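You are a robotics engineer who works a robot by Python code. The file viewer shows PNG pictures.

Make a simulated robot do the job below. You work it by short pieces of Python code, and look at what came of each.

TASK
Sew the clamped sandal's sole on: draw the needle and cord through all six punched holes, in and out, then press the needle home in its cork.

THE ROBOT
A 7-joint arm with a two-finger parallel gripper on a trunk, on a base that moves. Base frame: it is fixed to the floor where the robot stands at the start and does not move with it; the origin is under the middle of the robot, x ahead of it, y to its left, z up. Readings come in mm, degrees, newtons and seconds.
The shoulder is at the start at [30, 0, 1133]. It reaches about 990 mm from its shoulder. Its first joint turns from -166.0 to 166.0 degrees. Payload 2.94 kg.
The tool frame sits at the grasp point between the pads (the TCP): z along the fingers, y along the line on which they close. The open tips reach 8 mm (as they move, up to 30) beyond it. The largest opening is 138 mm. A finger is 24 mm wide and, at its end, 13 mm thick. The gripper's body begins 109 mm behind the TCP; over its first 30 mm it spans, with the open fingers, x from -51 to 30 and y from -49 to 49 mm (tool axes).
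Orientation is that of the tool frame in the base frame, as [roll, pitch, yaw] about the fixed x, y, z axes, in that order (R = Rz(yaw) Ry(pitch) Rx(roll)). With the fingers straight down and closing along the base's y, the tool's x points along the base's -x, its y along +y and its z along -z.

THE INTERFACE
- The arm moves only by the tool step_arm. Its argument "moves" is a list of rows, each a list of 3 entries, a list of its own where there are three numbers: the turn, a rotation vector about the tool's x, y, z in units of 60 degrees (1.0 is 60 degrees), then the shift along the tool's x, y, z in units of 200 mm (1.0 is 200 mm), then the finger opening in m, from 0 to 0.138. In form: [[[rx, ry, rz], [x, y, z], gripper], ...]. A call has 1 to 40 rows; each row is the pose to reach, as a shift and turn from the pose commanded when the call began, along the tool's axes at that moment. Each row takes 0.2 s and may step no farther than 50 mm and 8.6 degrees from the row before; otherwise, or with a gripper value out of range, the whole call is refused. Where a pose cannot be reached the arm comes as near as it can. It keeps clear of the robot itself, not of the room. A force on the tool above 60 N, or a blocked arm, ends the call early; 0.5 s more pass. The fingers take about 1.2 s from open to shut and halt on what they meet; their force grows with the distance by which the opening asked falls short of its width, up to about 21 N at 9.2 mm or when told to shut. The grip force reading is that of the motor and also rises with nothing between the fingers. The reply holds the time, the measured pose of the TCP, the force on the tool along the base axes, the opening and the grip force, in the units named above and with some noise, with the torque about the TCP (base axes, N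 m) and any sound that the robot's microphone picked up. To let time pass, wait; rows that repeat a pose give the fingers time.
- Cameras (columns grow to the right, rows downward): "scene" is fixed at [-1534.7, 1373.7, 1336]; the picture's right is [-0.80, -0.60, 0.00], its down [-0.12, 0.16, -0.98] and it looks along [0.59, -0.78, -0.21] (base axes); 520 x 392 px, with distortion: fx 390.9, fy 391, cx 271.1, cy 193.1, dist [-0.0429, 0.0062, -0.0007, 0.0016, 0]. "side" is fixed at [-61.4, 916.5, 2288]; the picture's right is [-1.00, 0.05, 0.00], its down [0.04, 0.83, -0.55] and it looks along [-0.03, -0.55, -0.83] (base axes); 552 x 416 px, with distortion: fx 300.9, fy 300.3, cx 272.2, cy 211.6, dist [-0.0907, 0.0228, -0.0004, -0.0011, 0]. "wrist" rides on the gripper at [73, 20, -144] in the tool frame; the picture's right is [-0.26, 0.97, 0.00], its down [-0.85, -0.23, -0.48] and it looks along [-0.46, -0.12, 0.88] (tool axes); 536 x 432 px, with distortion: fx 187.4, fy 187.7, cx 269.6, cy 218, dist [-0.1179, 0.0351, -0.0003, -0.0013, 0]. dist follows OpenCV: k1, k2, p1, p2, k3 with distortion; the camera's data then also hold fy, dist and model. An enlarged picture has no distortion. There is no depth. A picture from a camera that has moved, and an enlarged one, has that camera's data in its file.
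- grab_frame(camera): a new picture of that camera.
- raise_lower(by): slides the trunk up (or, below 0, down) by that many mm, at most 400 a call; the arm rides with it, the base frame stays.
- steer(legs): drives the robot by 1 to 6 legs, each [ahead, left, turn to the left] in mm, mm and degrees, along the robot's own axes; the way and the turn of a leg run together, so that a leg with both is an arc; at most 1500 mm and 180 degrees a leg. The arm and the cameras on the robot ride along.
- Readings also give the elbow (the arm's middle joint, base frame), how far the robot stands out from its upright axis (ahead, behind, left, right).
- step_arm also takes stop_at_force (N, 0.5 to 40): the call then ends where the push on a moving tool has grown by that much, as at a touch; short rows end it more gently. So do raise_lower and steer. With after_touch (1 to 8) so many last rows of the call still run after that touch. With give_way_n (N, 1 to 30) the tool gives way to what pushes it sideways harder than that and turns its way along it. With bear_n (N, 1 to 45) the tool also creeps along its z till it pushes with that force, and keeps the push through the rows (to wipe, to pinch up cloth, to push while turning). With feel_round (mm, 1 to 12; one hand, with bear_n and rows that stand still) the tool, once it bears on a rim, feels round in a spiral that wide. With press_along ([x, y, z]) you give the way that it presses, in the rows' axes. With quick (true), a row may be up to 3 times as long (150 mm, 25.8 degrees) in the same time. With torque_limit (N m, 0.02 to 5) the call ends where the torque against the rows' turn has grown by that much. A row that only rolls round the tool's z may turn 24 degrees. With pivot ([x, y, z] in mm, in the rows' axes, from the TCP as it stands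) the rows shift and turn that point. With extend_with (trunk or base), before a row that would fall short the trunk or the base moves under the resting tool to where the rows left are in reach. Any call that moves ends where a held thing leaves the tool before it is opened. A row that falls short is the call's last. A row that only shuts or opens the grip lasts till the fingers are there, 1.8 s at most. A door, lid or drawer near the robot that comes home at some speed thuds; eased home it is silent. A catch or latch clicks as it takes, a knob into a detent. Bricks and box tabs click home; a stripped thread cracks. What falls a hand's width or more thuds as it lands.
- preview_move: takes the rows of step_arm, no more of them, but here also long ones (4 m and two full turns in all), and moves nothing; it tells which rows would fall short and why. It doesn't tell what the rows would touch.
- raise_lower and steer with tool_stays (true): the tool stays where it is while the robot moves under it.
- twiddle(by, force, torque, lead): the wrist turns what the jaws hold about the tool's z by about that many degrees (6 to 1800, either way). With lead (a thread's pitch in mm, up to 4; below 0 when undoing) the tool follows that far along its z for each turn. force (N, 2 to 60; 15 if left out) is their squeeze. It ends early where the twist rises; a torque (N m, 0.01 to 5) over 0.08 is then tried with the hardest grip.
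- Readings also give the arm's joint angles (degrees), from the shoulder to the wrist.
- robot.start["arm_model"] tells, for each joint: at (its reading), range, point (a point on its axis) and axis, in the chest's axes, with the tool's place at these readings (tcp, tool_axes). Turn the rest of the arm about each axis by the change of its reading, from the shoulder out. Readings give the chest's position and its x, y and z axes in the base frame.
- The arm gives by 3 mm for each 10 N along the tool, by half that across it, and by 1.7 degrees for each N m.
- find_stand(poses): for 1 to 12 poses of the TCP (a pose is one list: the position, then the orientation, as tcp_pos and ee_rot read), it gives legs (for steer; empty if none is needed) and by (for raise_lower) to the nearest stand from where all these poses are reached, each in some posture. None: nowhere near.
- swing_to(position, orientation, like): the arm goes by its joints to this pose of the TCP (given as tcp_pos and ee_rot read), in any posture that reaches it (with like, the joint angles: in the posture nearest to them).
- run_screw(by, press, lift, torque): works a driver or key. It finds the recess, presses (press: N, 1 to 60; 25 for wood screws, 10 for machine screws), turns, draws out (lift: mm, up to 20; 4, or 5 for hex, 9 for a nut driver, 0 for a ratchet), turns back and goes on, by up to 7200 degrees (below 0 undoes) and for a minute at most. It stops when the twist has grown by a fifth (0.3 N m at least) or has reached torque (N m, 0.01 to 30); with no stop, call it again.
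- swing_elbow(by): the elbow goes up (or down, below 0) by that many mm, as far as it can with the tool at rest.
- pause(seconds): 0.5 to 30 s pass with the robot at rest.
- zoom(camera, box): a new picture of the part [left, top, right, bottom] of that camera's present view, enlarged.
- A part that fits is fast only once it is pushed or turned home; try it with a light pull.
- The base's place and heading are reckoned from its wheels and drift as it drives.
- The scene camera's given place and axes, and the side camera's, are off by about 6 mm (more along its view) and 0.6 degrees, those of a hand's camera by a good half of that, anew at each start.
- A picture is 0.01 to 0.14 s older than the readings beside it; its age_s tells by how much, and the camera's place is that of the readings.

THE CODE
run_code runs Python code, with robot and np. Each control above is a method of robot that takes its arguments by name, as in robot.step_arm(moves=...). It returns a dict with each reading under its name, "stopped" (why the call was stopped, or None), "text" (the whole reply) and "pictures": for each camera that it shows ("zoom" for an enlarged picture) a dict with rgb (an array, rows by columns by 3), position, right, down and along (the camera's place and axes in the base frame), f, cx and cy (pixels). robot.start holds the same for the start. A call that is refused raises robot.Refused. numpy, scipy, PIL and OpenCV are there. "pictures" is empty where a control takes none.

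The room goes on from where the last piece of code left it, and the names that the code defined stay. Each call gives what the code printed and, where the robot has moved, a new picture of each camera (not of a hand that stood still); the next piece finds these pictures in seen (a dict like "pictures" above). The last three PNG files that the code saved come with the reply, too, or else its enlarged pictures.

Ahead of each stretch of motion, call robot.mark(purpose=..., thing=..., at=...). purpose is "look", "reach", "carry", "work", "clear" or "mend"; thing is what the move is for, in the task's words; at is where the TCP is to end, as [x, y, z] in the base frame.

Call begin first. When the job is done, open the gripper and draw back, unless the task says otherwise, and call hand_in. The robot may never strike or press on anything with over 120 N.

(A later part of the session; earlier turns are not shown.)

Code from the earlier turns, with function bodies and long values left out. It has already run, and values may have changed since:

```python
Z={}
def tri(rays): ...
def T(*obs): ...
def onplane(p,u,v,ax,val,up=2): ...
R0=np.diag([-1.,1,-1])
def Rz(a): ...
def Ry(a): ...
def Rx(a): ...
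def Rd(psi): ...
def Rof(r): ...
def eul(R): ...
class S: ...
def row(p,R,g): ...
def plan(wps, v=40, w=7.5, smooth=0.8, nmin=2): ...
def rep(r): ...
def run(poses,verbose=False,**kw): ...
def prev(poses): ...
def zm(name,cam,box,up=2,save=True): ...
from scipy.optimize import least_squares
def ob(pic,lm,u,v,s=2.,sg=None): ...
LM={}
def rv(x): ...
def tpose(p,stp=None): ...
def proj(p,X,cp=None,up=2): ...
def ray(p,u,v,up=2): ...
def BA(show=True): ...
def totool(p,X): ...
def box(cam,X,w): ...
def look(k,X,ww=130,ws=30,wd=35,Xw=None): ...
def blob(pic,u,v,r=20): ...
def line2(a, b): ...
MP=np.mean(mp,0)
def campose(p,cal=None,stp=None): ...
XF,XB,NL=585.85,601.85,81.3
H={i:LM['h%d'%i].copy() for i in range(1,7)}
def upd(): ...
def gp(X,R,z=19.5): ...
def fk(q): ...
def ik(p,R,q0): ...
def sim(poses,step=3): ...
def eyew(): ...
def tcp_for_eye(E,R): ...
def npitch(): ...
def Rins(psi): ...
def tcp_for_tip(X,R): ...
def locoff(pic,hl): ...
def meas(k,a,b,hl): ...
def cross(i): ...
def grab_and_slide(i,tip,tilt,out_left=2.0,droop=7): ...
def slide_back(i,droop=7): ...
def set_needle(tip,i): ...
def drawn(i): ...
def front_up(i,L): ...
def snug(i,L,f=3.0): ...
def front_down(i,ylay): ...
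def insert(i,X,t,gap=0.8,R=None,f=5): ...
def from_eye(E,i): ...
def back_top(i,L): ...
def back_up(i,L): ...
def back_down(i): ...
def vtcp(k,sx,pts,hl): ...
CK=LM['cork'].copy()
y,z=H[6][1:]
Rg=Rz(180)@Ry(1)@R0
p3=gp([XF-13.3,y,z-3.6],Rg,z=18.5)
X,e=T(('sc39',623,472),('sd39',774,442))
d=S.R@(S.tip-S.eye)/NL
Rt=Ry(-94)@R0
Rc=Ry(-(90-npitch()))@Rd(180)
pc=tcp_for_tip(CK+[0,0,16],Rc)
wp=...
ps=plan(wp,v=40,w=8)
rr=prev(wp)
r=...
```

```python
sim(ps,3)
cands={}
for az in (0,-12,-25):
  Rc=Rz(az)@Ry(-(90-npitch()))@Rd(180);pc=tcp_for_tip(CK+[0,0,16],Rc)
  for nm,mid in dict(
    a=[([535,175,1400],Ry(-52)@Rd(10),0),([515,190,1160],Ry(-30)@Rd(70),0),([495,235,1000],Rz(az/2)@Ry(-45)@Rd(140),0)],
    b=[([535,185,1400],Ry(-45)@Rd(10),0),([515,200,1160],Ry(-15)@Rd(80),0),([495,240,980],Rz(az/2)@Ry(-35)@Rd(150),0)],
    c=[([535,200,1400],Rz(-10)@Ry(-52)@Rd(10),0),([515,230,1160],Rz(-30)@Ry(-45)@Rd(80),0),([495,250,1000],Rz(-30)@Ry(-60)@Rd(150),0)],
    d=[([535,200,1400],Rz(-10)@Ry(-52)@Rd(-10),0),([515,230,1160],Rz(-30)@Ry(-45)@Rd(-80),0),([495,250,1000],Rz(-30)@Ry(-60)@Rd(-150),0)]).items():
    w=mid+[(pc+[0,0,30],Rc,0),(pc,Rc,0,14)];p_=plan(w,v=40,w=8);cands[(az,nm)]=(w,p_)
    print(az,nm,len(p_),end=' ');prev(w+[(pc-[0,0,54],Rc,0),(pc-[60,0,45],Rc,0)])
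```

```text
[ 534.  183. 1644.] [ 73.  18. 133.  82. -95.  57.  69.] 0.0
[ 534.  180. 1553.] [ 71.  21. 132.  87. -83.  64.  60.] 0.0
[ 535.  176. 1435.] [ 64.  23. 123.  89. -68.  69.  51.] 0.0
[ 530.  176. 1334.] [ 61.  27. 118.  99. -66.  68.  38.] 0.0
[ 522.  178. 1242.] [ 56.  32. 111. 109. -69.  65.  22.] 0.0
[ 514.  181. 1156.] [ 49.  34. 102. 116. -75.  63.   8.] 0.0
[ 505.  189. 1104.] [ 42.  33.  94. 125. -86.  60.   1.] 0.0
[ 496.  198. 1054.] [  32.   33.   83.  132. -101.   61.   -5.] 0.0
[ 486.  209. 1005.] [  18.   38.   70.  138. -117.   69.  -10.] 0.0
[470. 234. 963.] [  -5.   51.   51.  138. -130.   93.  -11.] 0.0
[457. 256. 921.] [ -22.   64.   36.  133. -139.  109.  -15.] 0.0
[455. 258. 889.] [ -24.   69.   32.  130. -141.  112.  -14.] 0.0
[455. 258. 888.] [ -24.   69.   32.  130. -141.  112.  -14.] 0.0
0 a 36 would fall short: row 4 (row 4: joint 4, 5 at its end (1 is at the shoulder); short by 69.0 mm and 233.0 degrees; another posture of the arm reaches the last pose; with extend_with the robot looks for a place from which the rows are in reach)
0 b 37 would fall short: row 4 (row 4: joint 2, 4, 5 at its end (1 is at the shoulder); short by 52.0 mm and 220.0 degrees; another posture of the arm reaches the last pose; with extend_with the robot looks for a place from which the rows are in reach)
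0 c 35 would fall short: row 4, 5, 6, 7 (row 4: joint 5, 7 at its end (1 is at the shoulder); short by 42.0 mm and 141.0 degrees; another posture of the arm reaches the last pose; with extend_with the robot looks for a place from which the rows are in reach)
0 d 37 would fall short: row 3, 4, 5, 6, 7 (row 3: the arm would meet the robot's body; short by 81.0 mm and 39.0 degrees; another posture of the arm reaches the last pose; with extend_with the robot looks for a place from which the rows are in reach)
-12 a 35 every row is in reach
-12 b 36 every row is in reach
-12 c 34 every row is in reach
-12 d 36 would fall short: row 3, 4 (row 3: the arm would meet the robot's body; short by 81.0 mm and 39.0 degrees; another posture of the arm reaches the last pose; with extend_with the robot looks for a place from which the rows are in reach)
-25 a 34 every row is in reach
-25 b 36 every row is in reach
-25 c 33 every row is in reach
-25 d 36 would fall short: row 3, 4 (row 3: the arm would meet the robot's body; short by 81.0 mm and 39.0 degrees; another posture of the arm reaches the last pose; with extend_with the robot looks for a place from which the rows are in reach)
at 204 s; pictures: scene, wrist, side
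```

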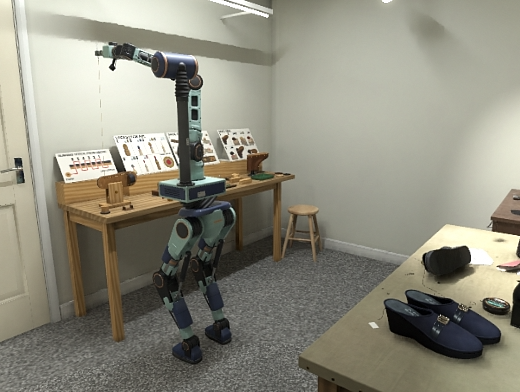

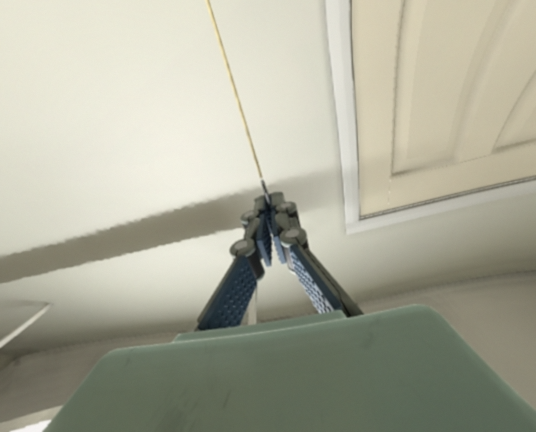

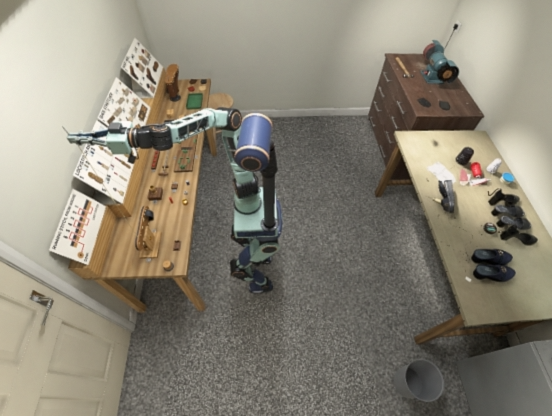

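```python
for key in((-12,'a'),(-12,'c'),(-25,'a'),(-25,'c')):
    w,p_=cands[key];print(key);sim(p_+[(w[-1][0]-[0,0,k],w[-1][1],0) for k in(18,36,54)],4);prev(p_+[(w[-1][0]-[0,0,54],w[-1][1],0)])
```

```text
(-12, 'a')
[ 534.  183. 1644.] [ 73.  18. 133.  82. -95.  57.  69.] 0.0
[ 535.  179. 1516.] [ 69.  22. 130.  88. -78.  66.  57.] 0.0
[ 532.  177. 1369.] [ 60.  25. 118.  93. -64.  70.  42.] 0.0
[ 523.  184. 1250.] [ 52.  33. 109. 103. -64.  69.  19.] 0.0
[ 513.  195. 1143.] [ 40.  38.  97. 110. -70.  70.  -0.] 0.0
[ 503.  216. 1068.] [ 28.  39.  85. 120. -86.  68. -10.] 0.0
[492. 237. 996.] [  12.   44.   70.  127. -105.   73.  -16.] 0.0
[469. 253. 945.] [ -16.   56.   48.  127. -119.   99.  -13.] 0.0
[456. 262. 895.] [ -28.   69.   35.  121. -125.  112.  -14.] 0.0
[456. 262. 852.] [ -30.   75.   32.  117. -127.  112.  -12.] 0.0
[456. 262. 834.] [ -31.   78.   31.  115. -128.  112.  -11.] 0.0
every row is in reach
(-12, 'c')
[ 534.  183. 1644.] [ 73.  18. 133.  82. -95.  58.  69.] 0.0
[ 535.  192. 1515.] [ 69.  15. 126.  84. -74.  67.  61.] 0.0
[ 532.  204. 1366.] [ 69.  -2. 106.  87. -39.  62.  40.] 0.1
[ 521.  220. 1237.] [ 82. -15. 115.  97. -30.  55.  15.] 0.0
[ 511.  234. 1132.] [ 89. -27. 124. 103. -31.  50.  -2.] 0.0
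[ 503.  242. 1061.] [ 90. -36. 130. 109. -40.  44. -15.] 0.0
[491. 251. 993.] [ 86. -47. 132. 114. -53.  38. -20.] 0.0
[464. 260. 935.] [ 73. -70. 130. 122. -73.  32.  -5.] 0.0
[456. 262. 889.] [ 71. -80. 133. 121. -78.  32.   2.] 0.0
[456. 262. 834.] [ 77. -84. 140. 115. -79.  39.   6.] 0.0
every row is in reach
(-25, 'a')
[ 534.  183. 1644.] [ 73.  18. 133.  82. -95.  57.  69.] 0.0
[ 535.  179. 1514.] [ 69.  22. 130.  88. -78.  66.  57.] 0.0
[ 532.  177. 1367.] [ 60.  26. 118.  93. -64.  70.  42.] 0.0
[ 522.  184. 1248.] [ 52.  33. 109. 103. -64.  69.  19.] 0.0
[ 512.  196. 1139.] [ 39.  38.  96. 110. -70.  71.  -0.] 0.0
[ 502.  219. 1057.] [ 23.  40.  82. 119. -87.  71.  -9.] 0.0
[488. 241. 985.] [   1.   47.   64.  123. -103.   82.  -13.] 0.0
[464. 261. 933.] [ -25.   62.   44.  115. -110.  107.  -15.] 0.0
[457. 267. 889.] [ -32.   72.   37.  109. -113.  112.  -15.] 0.0
[457. 267. 834.] [ -34.   79.   34.  103. -115.  111.  -13.] 0.0
every row is in reach
(-25, 'c')
[ 534.  183. 1644.] [ 73.  18. 133.  82. -95.  58.  69.] 0.0
[ 535.  192. 1514.] [ 69.  15. 126.  84. -74.  67.  61.] 0.0
[ 532.  204. 1364.] [ 69.  -3. 106.  87. -39.  62.  39.] 0.1
[ 521.  221. 1236.] [ 82. -15. 115.  97. -30.  54.  15.] 0.0
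[ 511.  234. 1130.] [ 89. -27. 125. 103. -31.  50.  -3.] 0.0
[ 502.  243. 1060.] [ 90. -36. 130. 109. -41.  44. -15.] 0.0
[490. 252. 989.] [ 87. -48. 134. 113. -52.  40. -22.] 0.0
[461. 265. 922.] [ 80. -68. 138. 112. -59.  46. -21.] 0.0
[457. 267. 888.] [ 81. -74. 140. 109. -59.  47. -20.] 0.0
[457. 267. 834.] [ 83. -81. 143. 103. -57.  48. -17.] 0.0
every row is in reach
at 204 s; pictures: scene, wrist, side
```

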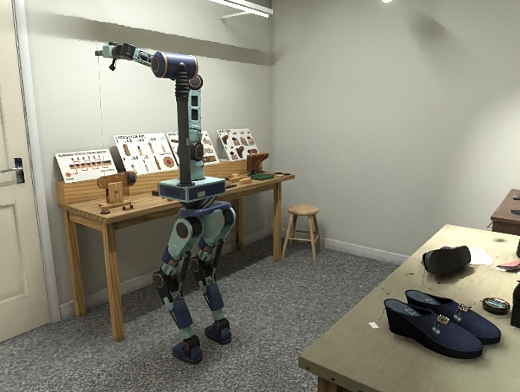

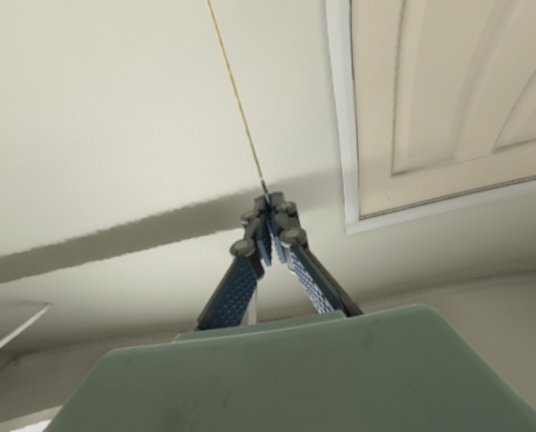

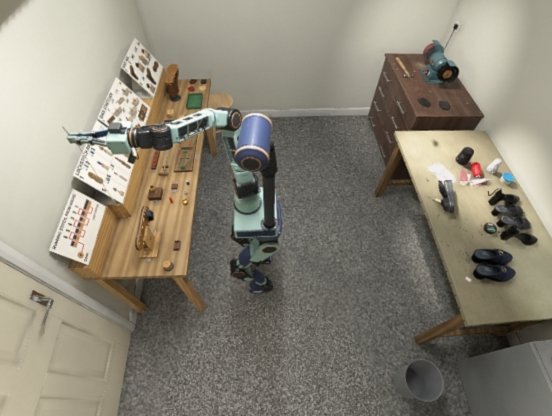

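```python
w,p_=cands[(-12,'a')];pc,Rc=w[-1][0],w[-1][1]
robot.mark(purpose='carry',thing='needle to its cork',at=pc.tolist())
p1=plan(w[:3],v=40,w=8);rr=prev(p1);assert 'every row' in rr['text']
r=run(p1);print(r['elbow'])
p2=plan(w[3:],v=30,w=7,smooth=0.6);rr=prev(p2+[(pc-[0,0,54],Rc,0)])
if 'every row' in rr['text'] and not r['stopped']:
    r=run(p2);print(r['elbow'])
    look(41,CK+[0,0,40],ww=130,ws=35,wd=35,Xw=CK+[0,0,35])
```

```text
every row is in reach
t 209.6 tcp [497.2, 233.0, 1000.7] rot [-147.2, -32.8, -55.8] F [-0.5, -0.1, -0.4] Tq [0.01, -0.02, 0.01] w 2.9 17.0 stop None
   q [15.3, 41.2, 71.0, 126.8, -102.6, 67.1, -17.7] base [2.6, 2.3, -0.3] chest [-0.5, 0.0, 1131.2] cmd [ 495.  235. 1000.]
    ["joints allow a turn about the tool's z of: [210.0, -150.0]"]
[275.9, -31.7, 1395.2]
every row is in reach
t 212.4 tcp [458.8, 261.6, 889.0] rot [178.7, -81.4, -10.7] F [-0.8, -0.1, 0.0] Tq [0.02, -0.02, -0.03] w 2.9 18.0 stop None
   q [-41.7, 63.9, 20.8, 120.7, -116.3, 99.4, -5.8] base [2.6, 2.3, -0.3] chest [1.0, -0.8, 1132.2] cmd [455.93 262.46 887.98]
    ["joints allow a turn about the tool's z of: [180.0, -170.0]"]
[274.6, 234.3, 1260.0]
at 213 s; pictures: scene, wrist, side, w41.png, sc41.png, sd41.png
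```

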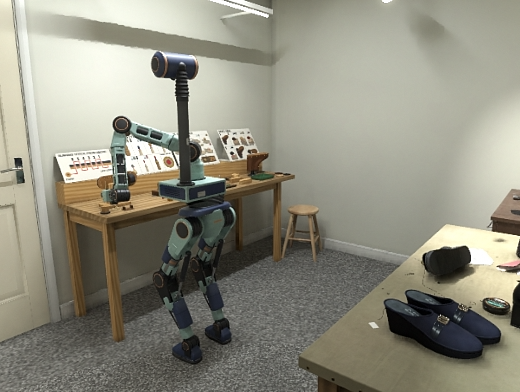

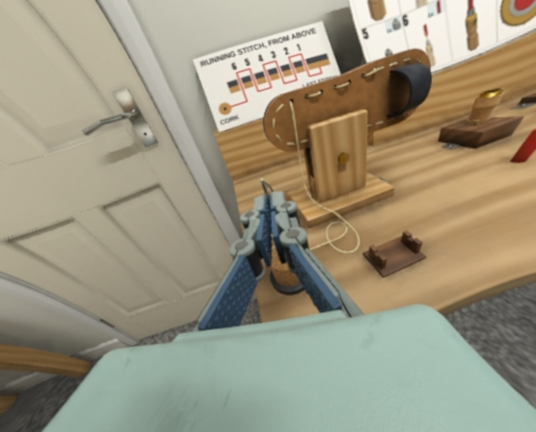

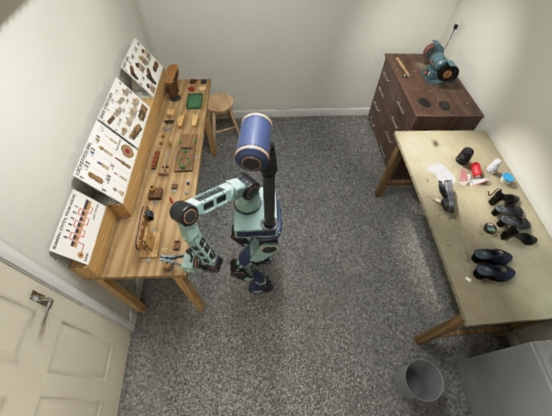

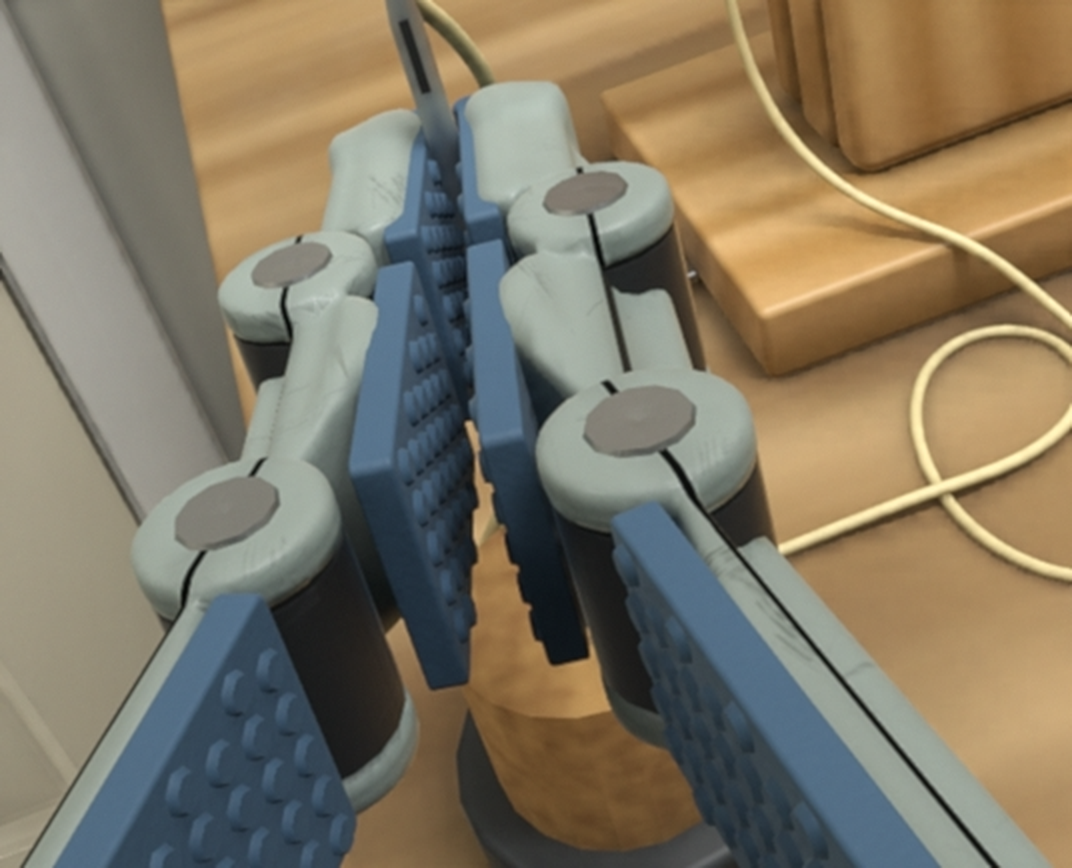

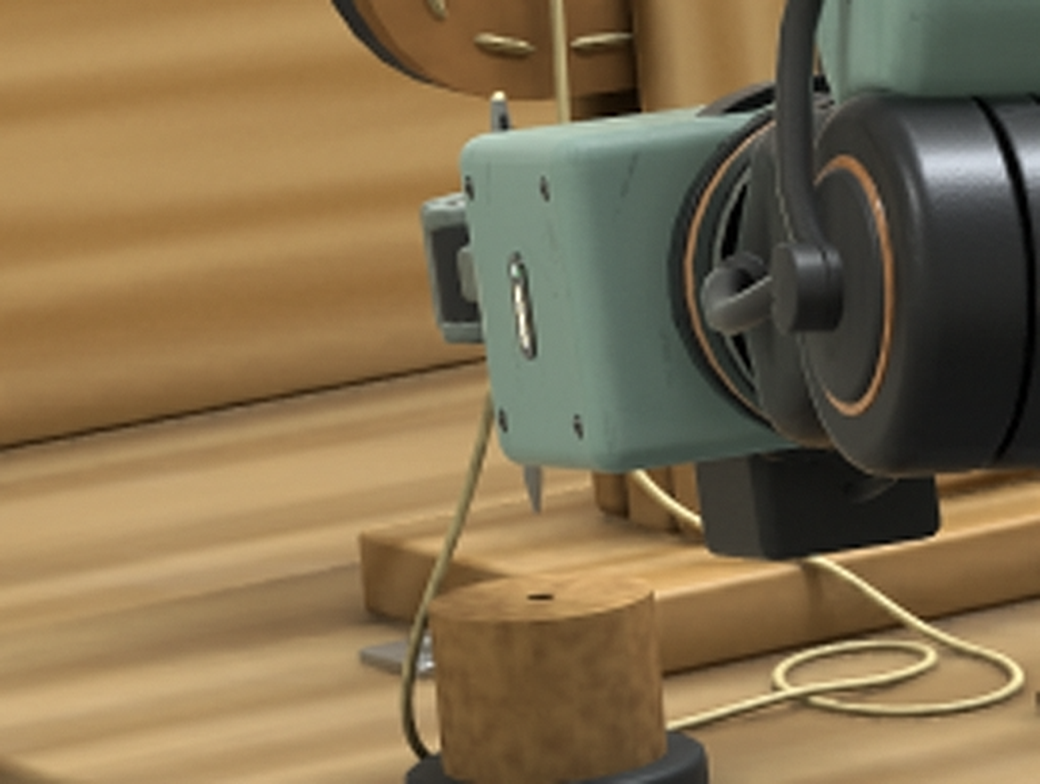

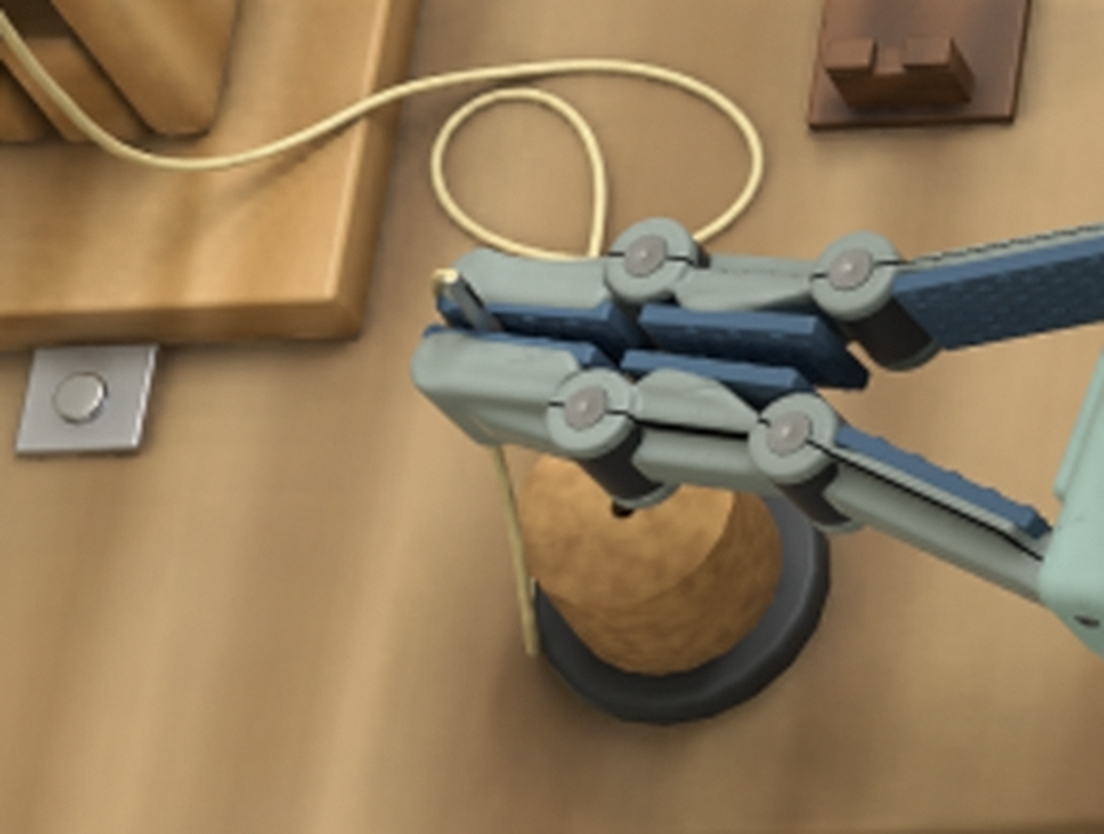

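```python
zm('w41s','wrist',box('wrist',(H[3]+H[4])/2,110))['stop']=41
zm('w41e','wrist',[220,160,310,232])['stop']=41
for i in range(1,7):print(i,proj(Z['w41s'],H[i]))
print('cork',proj(Z['sc41'],CK),blob('sc41',540,597,r=18),proj(Z['sd41'],CK))
X,e=T(('sc41',499,98),('sd41',446,279));print('eye',X,e,totool(Z['sc41'],X))
t,Rm=tpose(Z['sc41'])
print('tip pred',t+Rm@S.tip,proj(Z['sc41'],t+Rm@S.tip),'eye pred',t+Rm@S.eye,proj(Z['w41e'],t+Rm@S.eye))
for lm,sg,uv in(('T_d3',(1,1),(646,256)),('T_m3',(1,1),(851,268)),('T_d3',(1,-1),(585,408)),('T_m3',(1,-1),(789,431))):
    print(uv,proj(Z['sd41'],t+Rm@(LM[lm]*[*sg,1])))
p=Z['w41'];print(p['position']-Rm@MP,fk(S.last['joint angles'])[0])
```

```text
1 [837.33 305.05]
2 [708.15 370.15]
3 [579.32 426.26]
4 [450.29 475.67]
5 [320.59 523.22]
6 [189.78 570.37]
cork [540.19 595.92] (np.float64(540.465), np.float64(596.975)) [622.81 504.26]
eye [477.2  257.   915.73] [0.6, 0.6] [29.26  0.77 14.74]
tip pred [478.28 257.28 836.15] [528.7  505.58] eye pred [477.86 257.65 917.45] [503.42 238.36]
(646, 256) [639.85 255.29]
(851, 268) [845.35 269.12]
(585, 408) [580.19 408.02]
(789, 431) [783.76 432.99]
[459.18 258.86 887.41] [460.29 258.85 888.19]
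at 213 s; pictures: w41s.png, w41e.png
```

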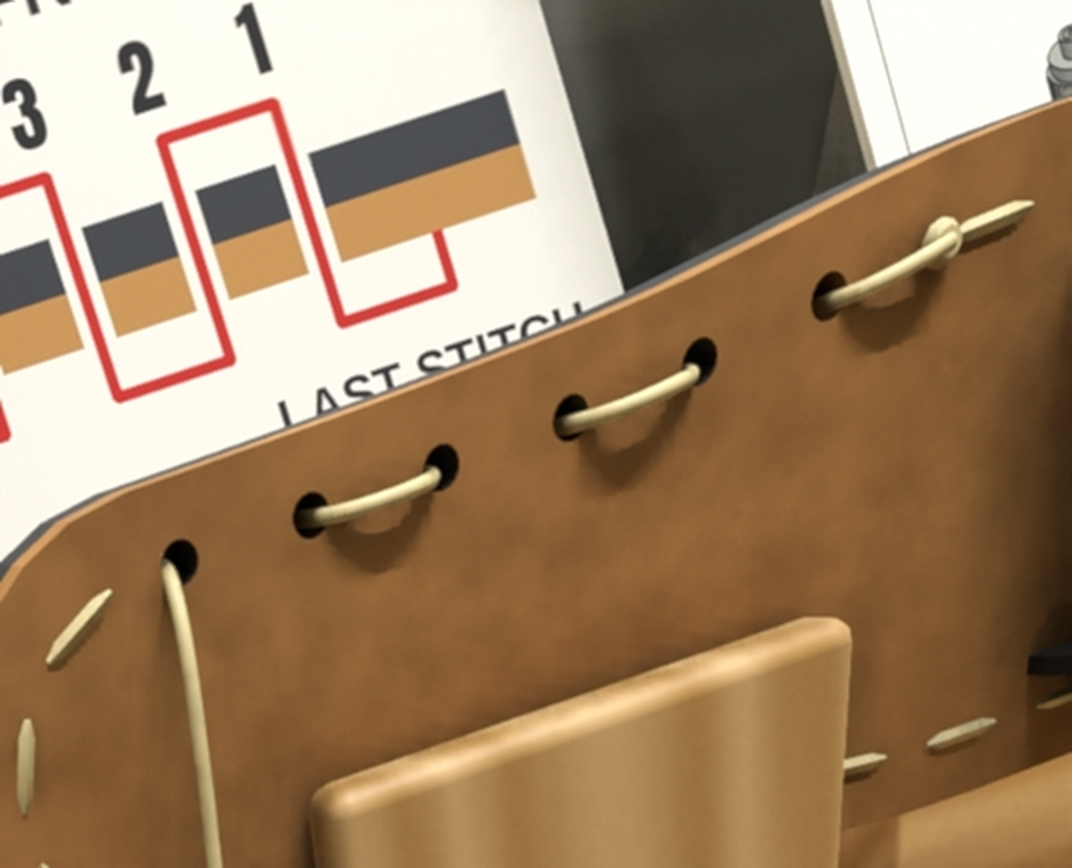

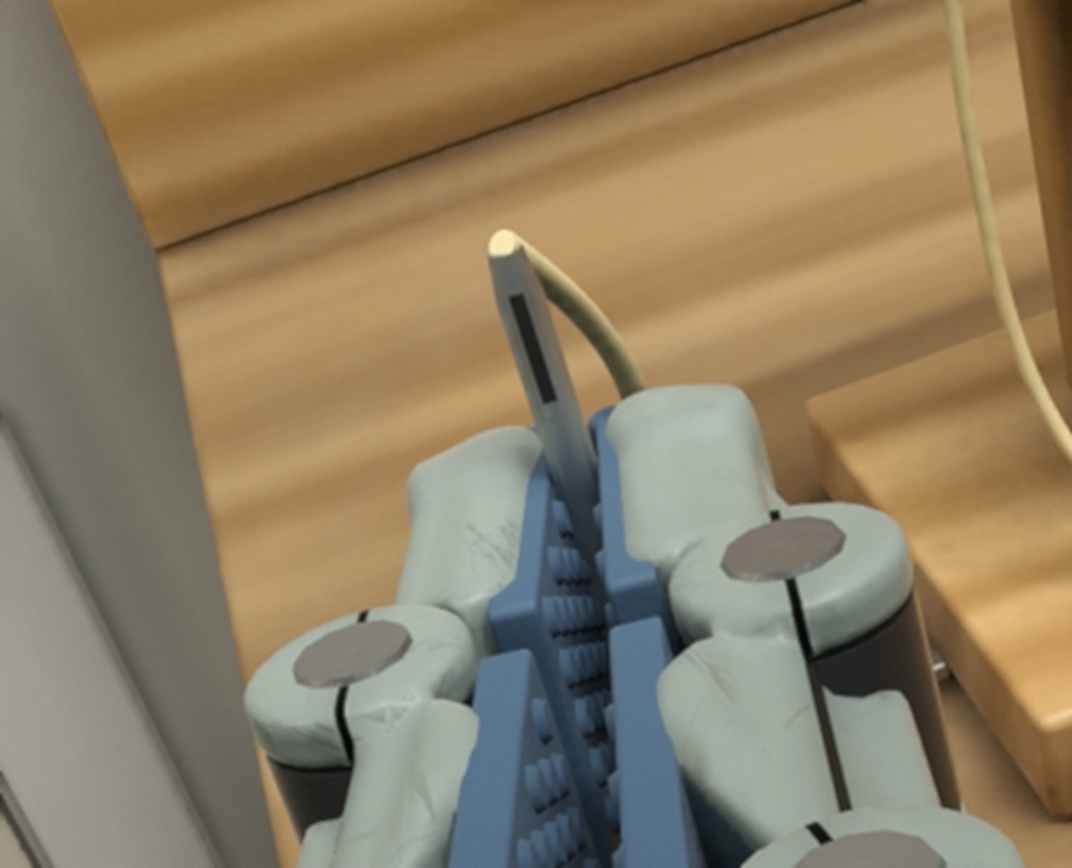

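```python
t0,Rm0=np.array(S.last['tcp_pos']),Rof(S.last)
hw={1:(829,295),2:(700,361),3:(571,417),4:(442,467),5:(311,514),6:(180,561)}
osc=np.array([0.3,1.0]);osd=np.array([0.2,2.0])
def fit(x,full=False):
    stp={41:x[:6]};t,Rm=tpose(Z['w41s'],stp);tip=x[6:9];eye=x[9:12];res=[]
    cw=campose(Z['w41s'],None,stp)
    for i,uv in hw.items():res.append((proj(Z['w41s'],H[i],cw)-uv)/4)
    for lm,sg,uv in(('T_d3',(1,1),(646,256)),('T_m3',(1,1),(851,268)),('T_d3',(1,-1),(585,408)),('T_m3',(1,-1),(789,431))):
        res.append((proj(Z['sd41'],t+Rm@(LM[lm]*[*sg,1]))+osd-uv)/2)
    res.append((proj(Z['sc41'],t+Rm@tip)+osc-(538,515))/[1.5,3]);res.append((proj(Z['sc41'],t+Rm@eye)+osc-(499,98))/[1.5,3])
    res.append((proj(Z['sd41'],t+Rm@eye)+osd-(446,279))/2.5);res.append((proj(Z['w41e'],t+Rm@eye,cw)-(505,245))/4)
    res+=[x[:3]/1.2,x[3:6]/0.15,(tip-[-49.3,0,27.3])/[1.5,.4,1.2],(eye-[31,0,15])/[1.5,.4,1.2],[(np.linalg.norm(tip-eye)-NL)/.3]]
    return (t,Rm,tip,eye) if full else np.concatenate(res)
so=least_squares(fit,np.r_[np.zeros(6),S.tip,S.eye]);t,Rm,tp,ey=fit(so.x,True);print(so.x,so.fun)
TIP=t+Rm@tp;EYE=t+Rm@ey;print('tcp',t,'tip-cork',TIP-CK,'eye-tip',EYE-TIP)
```

```text
[ -0.44  -1.03  -1.24   0.03   0.05  -0.   -49.8    0.1   27.06  30.57   0.    14.92] [ 0.12  0.09  0.   -0.06 -0.03  0.03 -0.12 -0.07  0.12  0.12  0.09  0.2  -0.29 -0.59 -0.17  0.26  0.43 -0.34  0.08  0.58 -0.18  0.01 -0.87  0.51
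  0.62 -1.21  0.05 -0.09 -0.37 -0.86 -1.03  0.23  0.32 -0.02 -0.33  0.25 -0.2  -0.28  0.01 -0.07 -0.05]
tcp [458.36 260.57 887.76] tip-cork [ 2.01 -2.06 15.46] eye-tip [ 0.16  0.31 81.28]
at 213 s; pictures: none, as the robot has not moved
```

```python
S.p=t.copy();S.R=Rm.copy();S.tip=tp;S.eye=ey
pa=t+(CK+[0,0,6]-TIP);pb=pa-[0,0,41.5]
rr=prev([(pa,S.R,0),(pb,S.R,0)]);assert 'every row' in rr['text']
robot.mark(purpose='work',thing='press needle home in its cork',at=pb.tolist())
Rk=S.R.copy()
r=run(plan([(pa,S.R,0),(pb,S.R,0)],v=3,smooth=0.35)+[(pb,S.R,0)],stop_at_force=10)
print('depth',CK[2]-(np.array(r['tcp_pos'])+Rk@S.tip)[2])
look(42,CK+[0,0,20],ww=130,ws=35,wd=35,Xw=CK+[0,0,25])
```

```text
every row is in reach
t: 216.4
tcp_pos: [457.4, 261.9, 857.7]
ee_rot: [178.7, -81.7, -10.7]
ft_force: [-1.1, -0.4, 2.6]
torque: [-0.05, -0.07, -0.06]
grip_width: 2.9
grip_force: 16.9
joint angles: [-46.0, 68.0, 16.6, 117.2, -115.0, 97.4, -2.9]
elbow: [261.9, 254.9, 1239.0]
joints allow a turn about the tool's z of: [180.0, -170.0]
trunk travel left (down, up): [-352.0, 102.0]
robot x, y, heading: [2.6, 2.3, -0.3]
stands out: [488.0, 283.0, 363.0, 283.0]
chest position: [0.9, 0.4, 1131.3]
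chest axes: [[1.0, 0.0, 0.0003], [0.0, 1.0, 0.0003], [-0.0003, -0.0003, 1.0]]
heard: snap
stopped in row 15: the force on the tool changed by as much as was asked; the commanded pose now lies on the row's line, as far along as the tool got
depth 14.60791191133012
at 216 s; pictures: scene, wrist, side, w42.png, sc42.png, sd42.png
```

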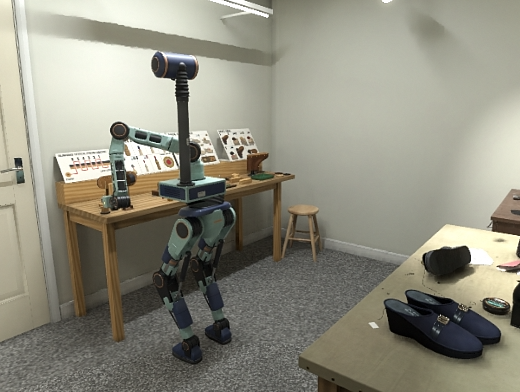

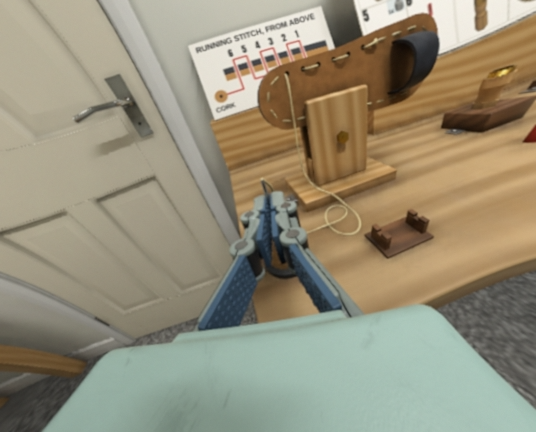

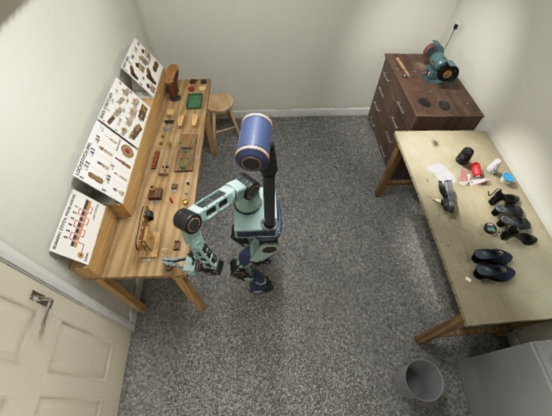

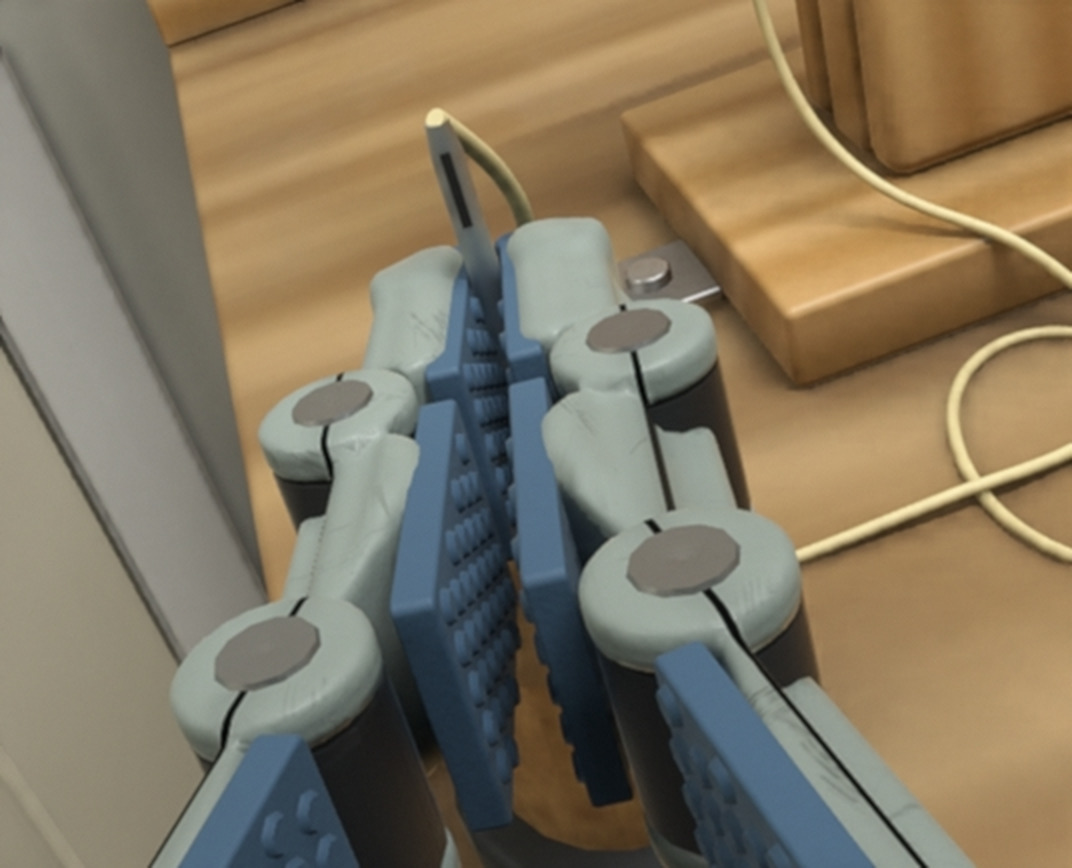

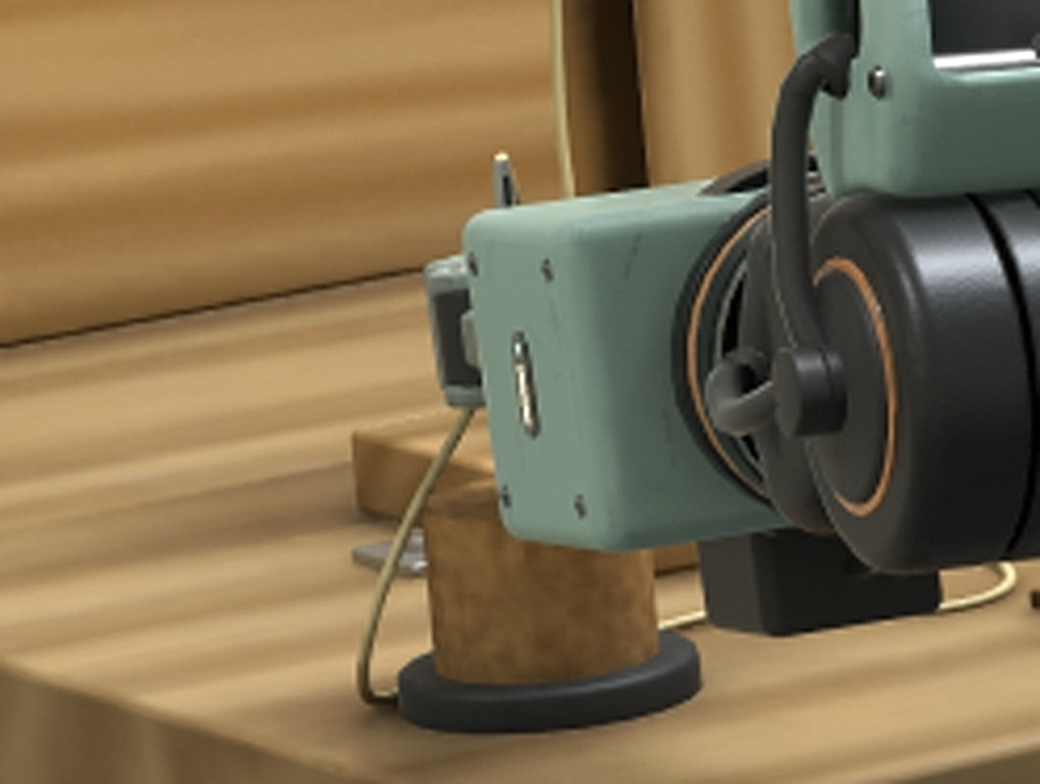

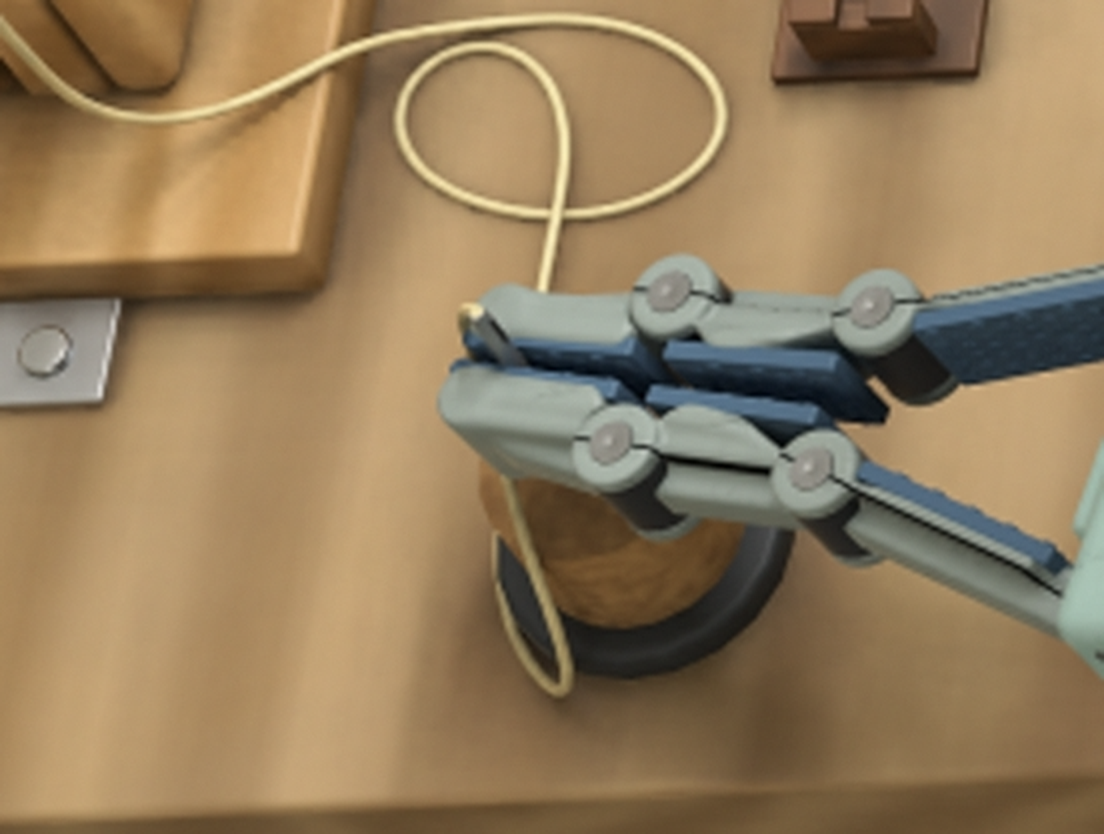

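```python
def eyez(k):
    p=zm('sce%d'%k,'scene',box('scene',CK+[0,0,35],30));return p
eyez(0)
p0=S.p.copy()
r=run([(p0-[0,0,0.5*k],S.R,0) for k in range(1,11)],stop_at_force=11)
print('depth',CK[2]-(np.array(r['tcp_pos'])+Rk@S.tip)[2])
eyez(1);zm('w43e','wrist',[220,160,310,232]);
```

```text
t: 219.2
tcp_pos: [457.2, 262.0, 857.6]
ee_rot: [179.0, -81.8, -11.2]
ft_force: [-0.1, -1.6, 2.6]
torque: [-0.05, -0.13, -0.02]
grip_width: 2.9
grip_force: 17.9
joint angles: [-46.2, 68.2, 16.4, 117.0, -114.7, 97.6, -2.7]
elbow: [264.3, 256.9, 1236.7]
joints allow a turn about the tool's z of: [180.0, -170.0]
trunk travel left (down, up): [-352.0, 102.0]
robot x, y, heading: [2.6, 2.3, -0.3]
stands out: [488.0, 283.0, 363.0, 283.0]
chest position: [1.1, 0.5, 1131.2]
chest axes: [[1.0, 0.0, 0.0001], [0.0, 1.0, 0.0002], [-0.0001, -0.0002, 1.0]]
stopped in row 10: the force on the tool changed by as much as was asked; the commanded pose now lies on the row's line, as far along as the tool got
depth 14.707911911330143
at 219 s; pictures: scene, wrist, side, sce0.png, sce1.png, w43e.png
```

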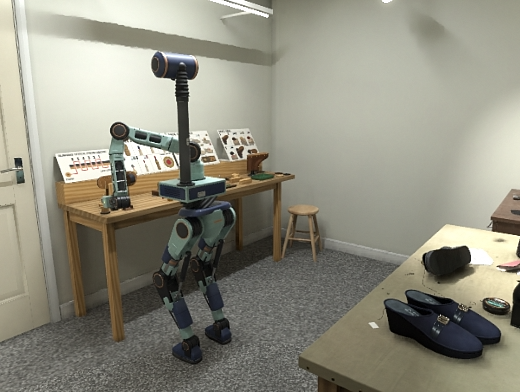

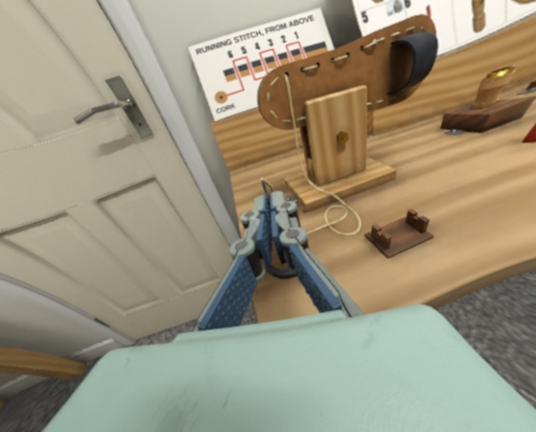

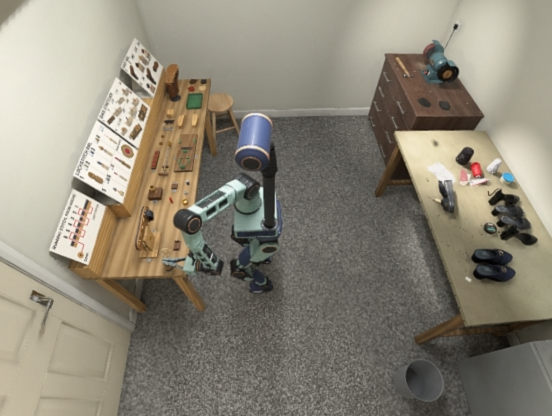

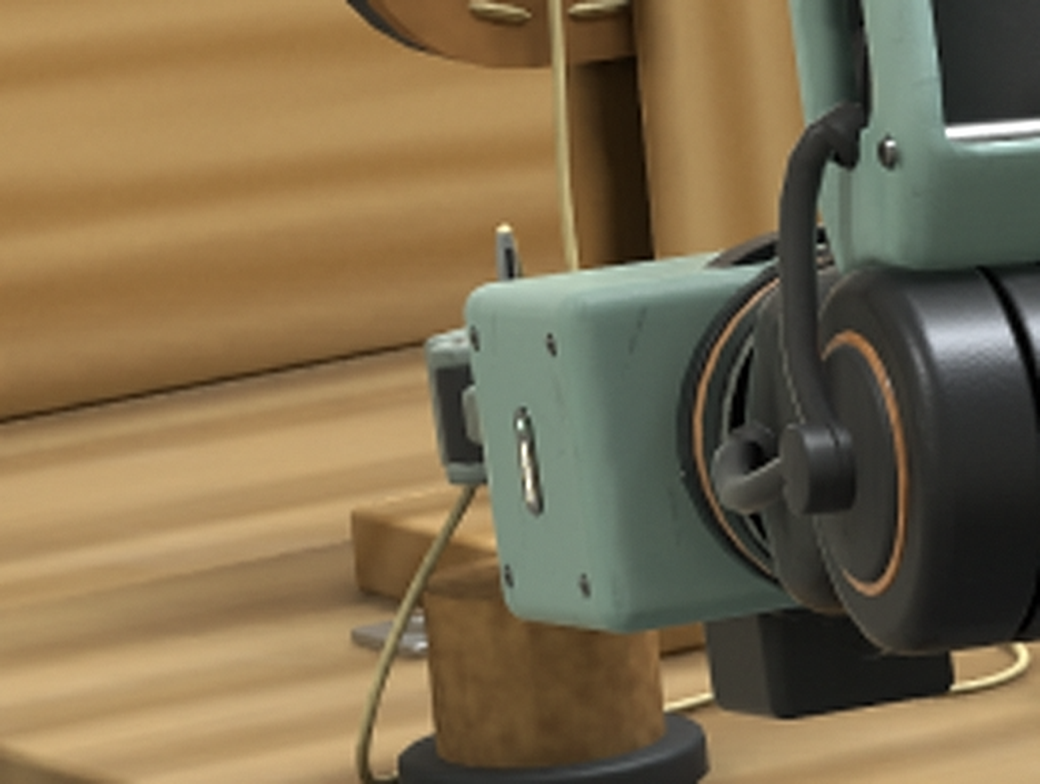

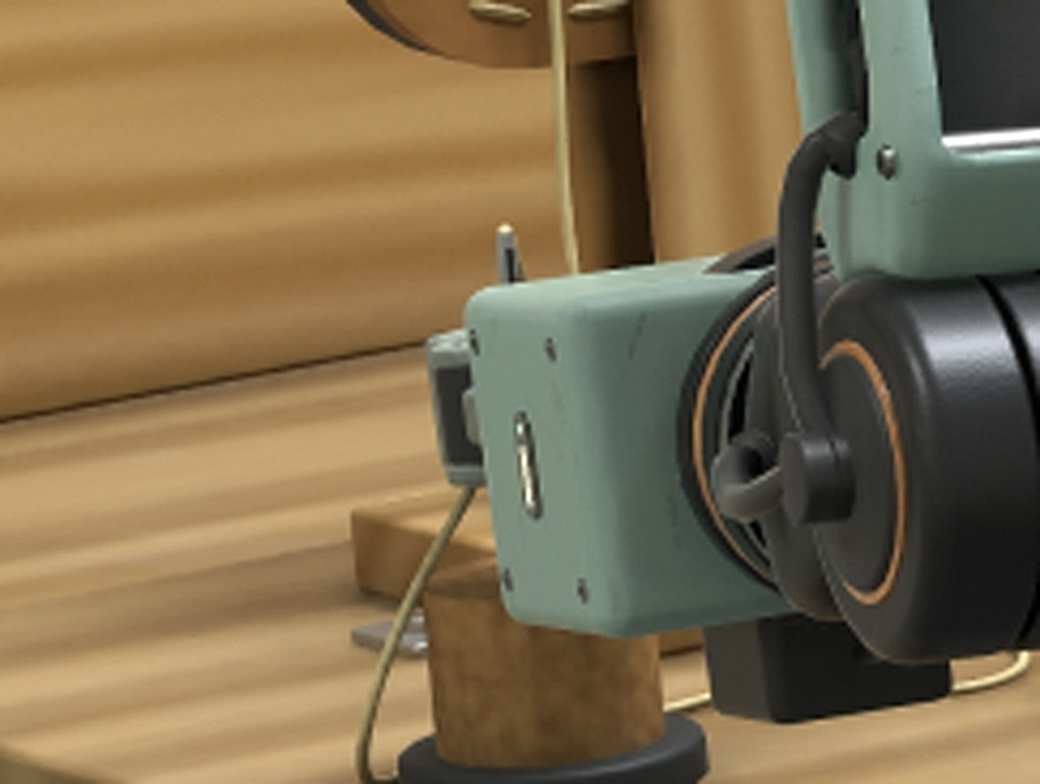

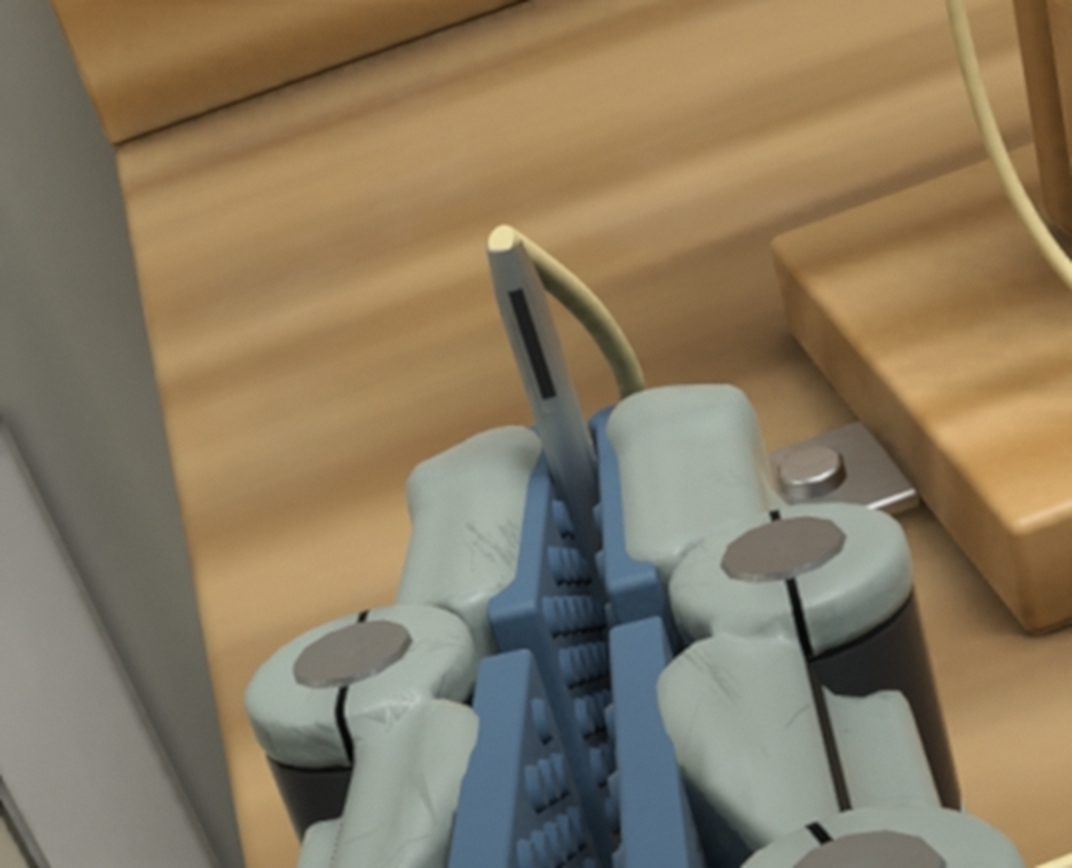

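```python
p0=S.p.copy()
robot.mark(purpose='work',thing='light pull on the needle in its cork',at=(p0+[0,0,1.6]).tolist())
r=run([(p0+[0,0,0.4*k],S.R,0) for k in (1,2,3,4,4,4)],stop_at_force=5.5,verbose=True)
eyez(2);
```

```text
t: 220.5
tcp_pos: [457.4, 261.8, 857.7]
ee_rot: [178.6, -81.6, -10.5]
ft_force: [1.9, -1.8, 0.1]
mean force: [1.15, -2.47, 0.09]
torque: [-0.06, -0.19, -0.04]
grip_width: 2.9
grip_force: 17.9
joint angles: [-46.1, 67.9, 16.4, 117.5, -115.2, 97.1, -2.7]
elbow: [262.6, 259.0, 1238.4]
joints allow a turn about the tool's z of: [180.0, -170.0]
trunk travel left (down, up): [-352.0, 102.0]
robot x, y, heading: [2.6, 2.3, -0.3]
stands out: [488.0, 283.0, 361.0, 283.0]
chest position: [1.3, 0.4, 1131.3]
chest axes: [[1.0, 0.0, -0.0001], [0.0, 1.0, 0.0002], [0.0001, -0.0002, 1.0]]
at 221 s; pictures: scene, wrist, side, sce2.png
```

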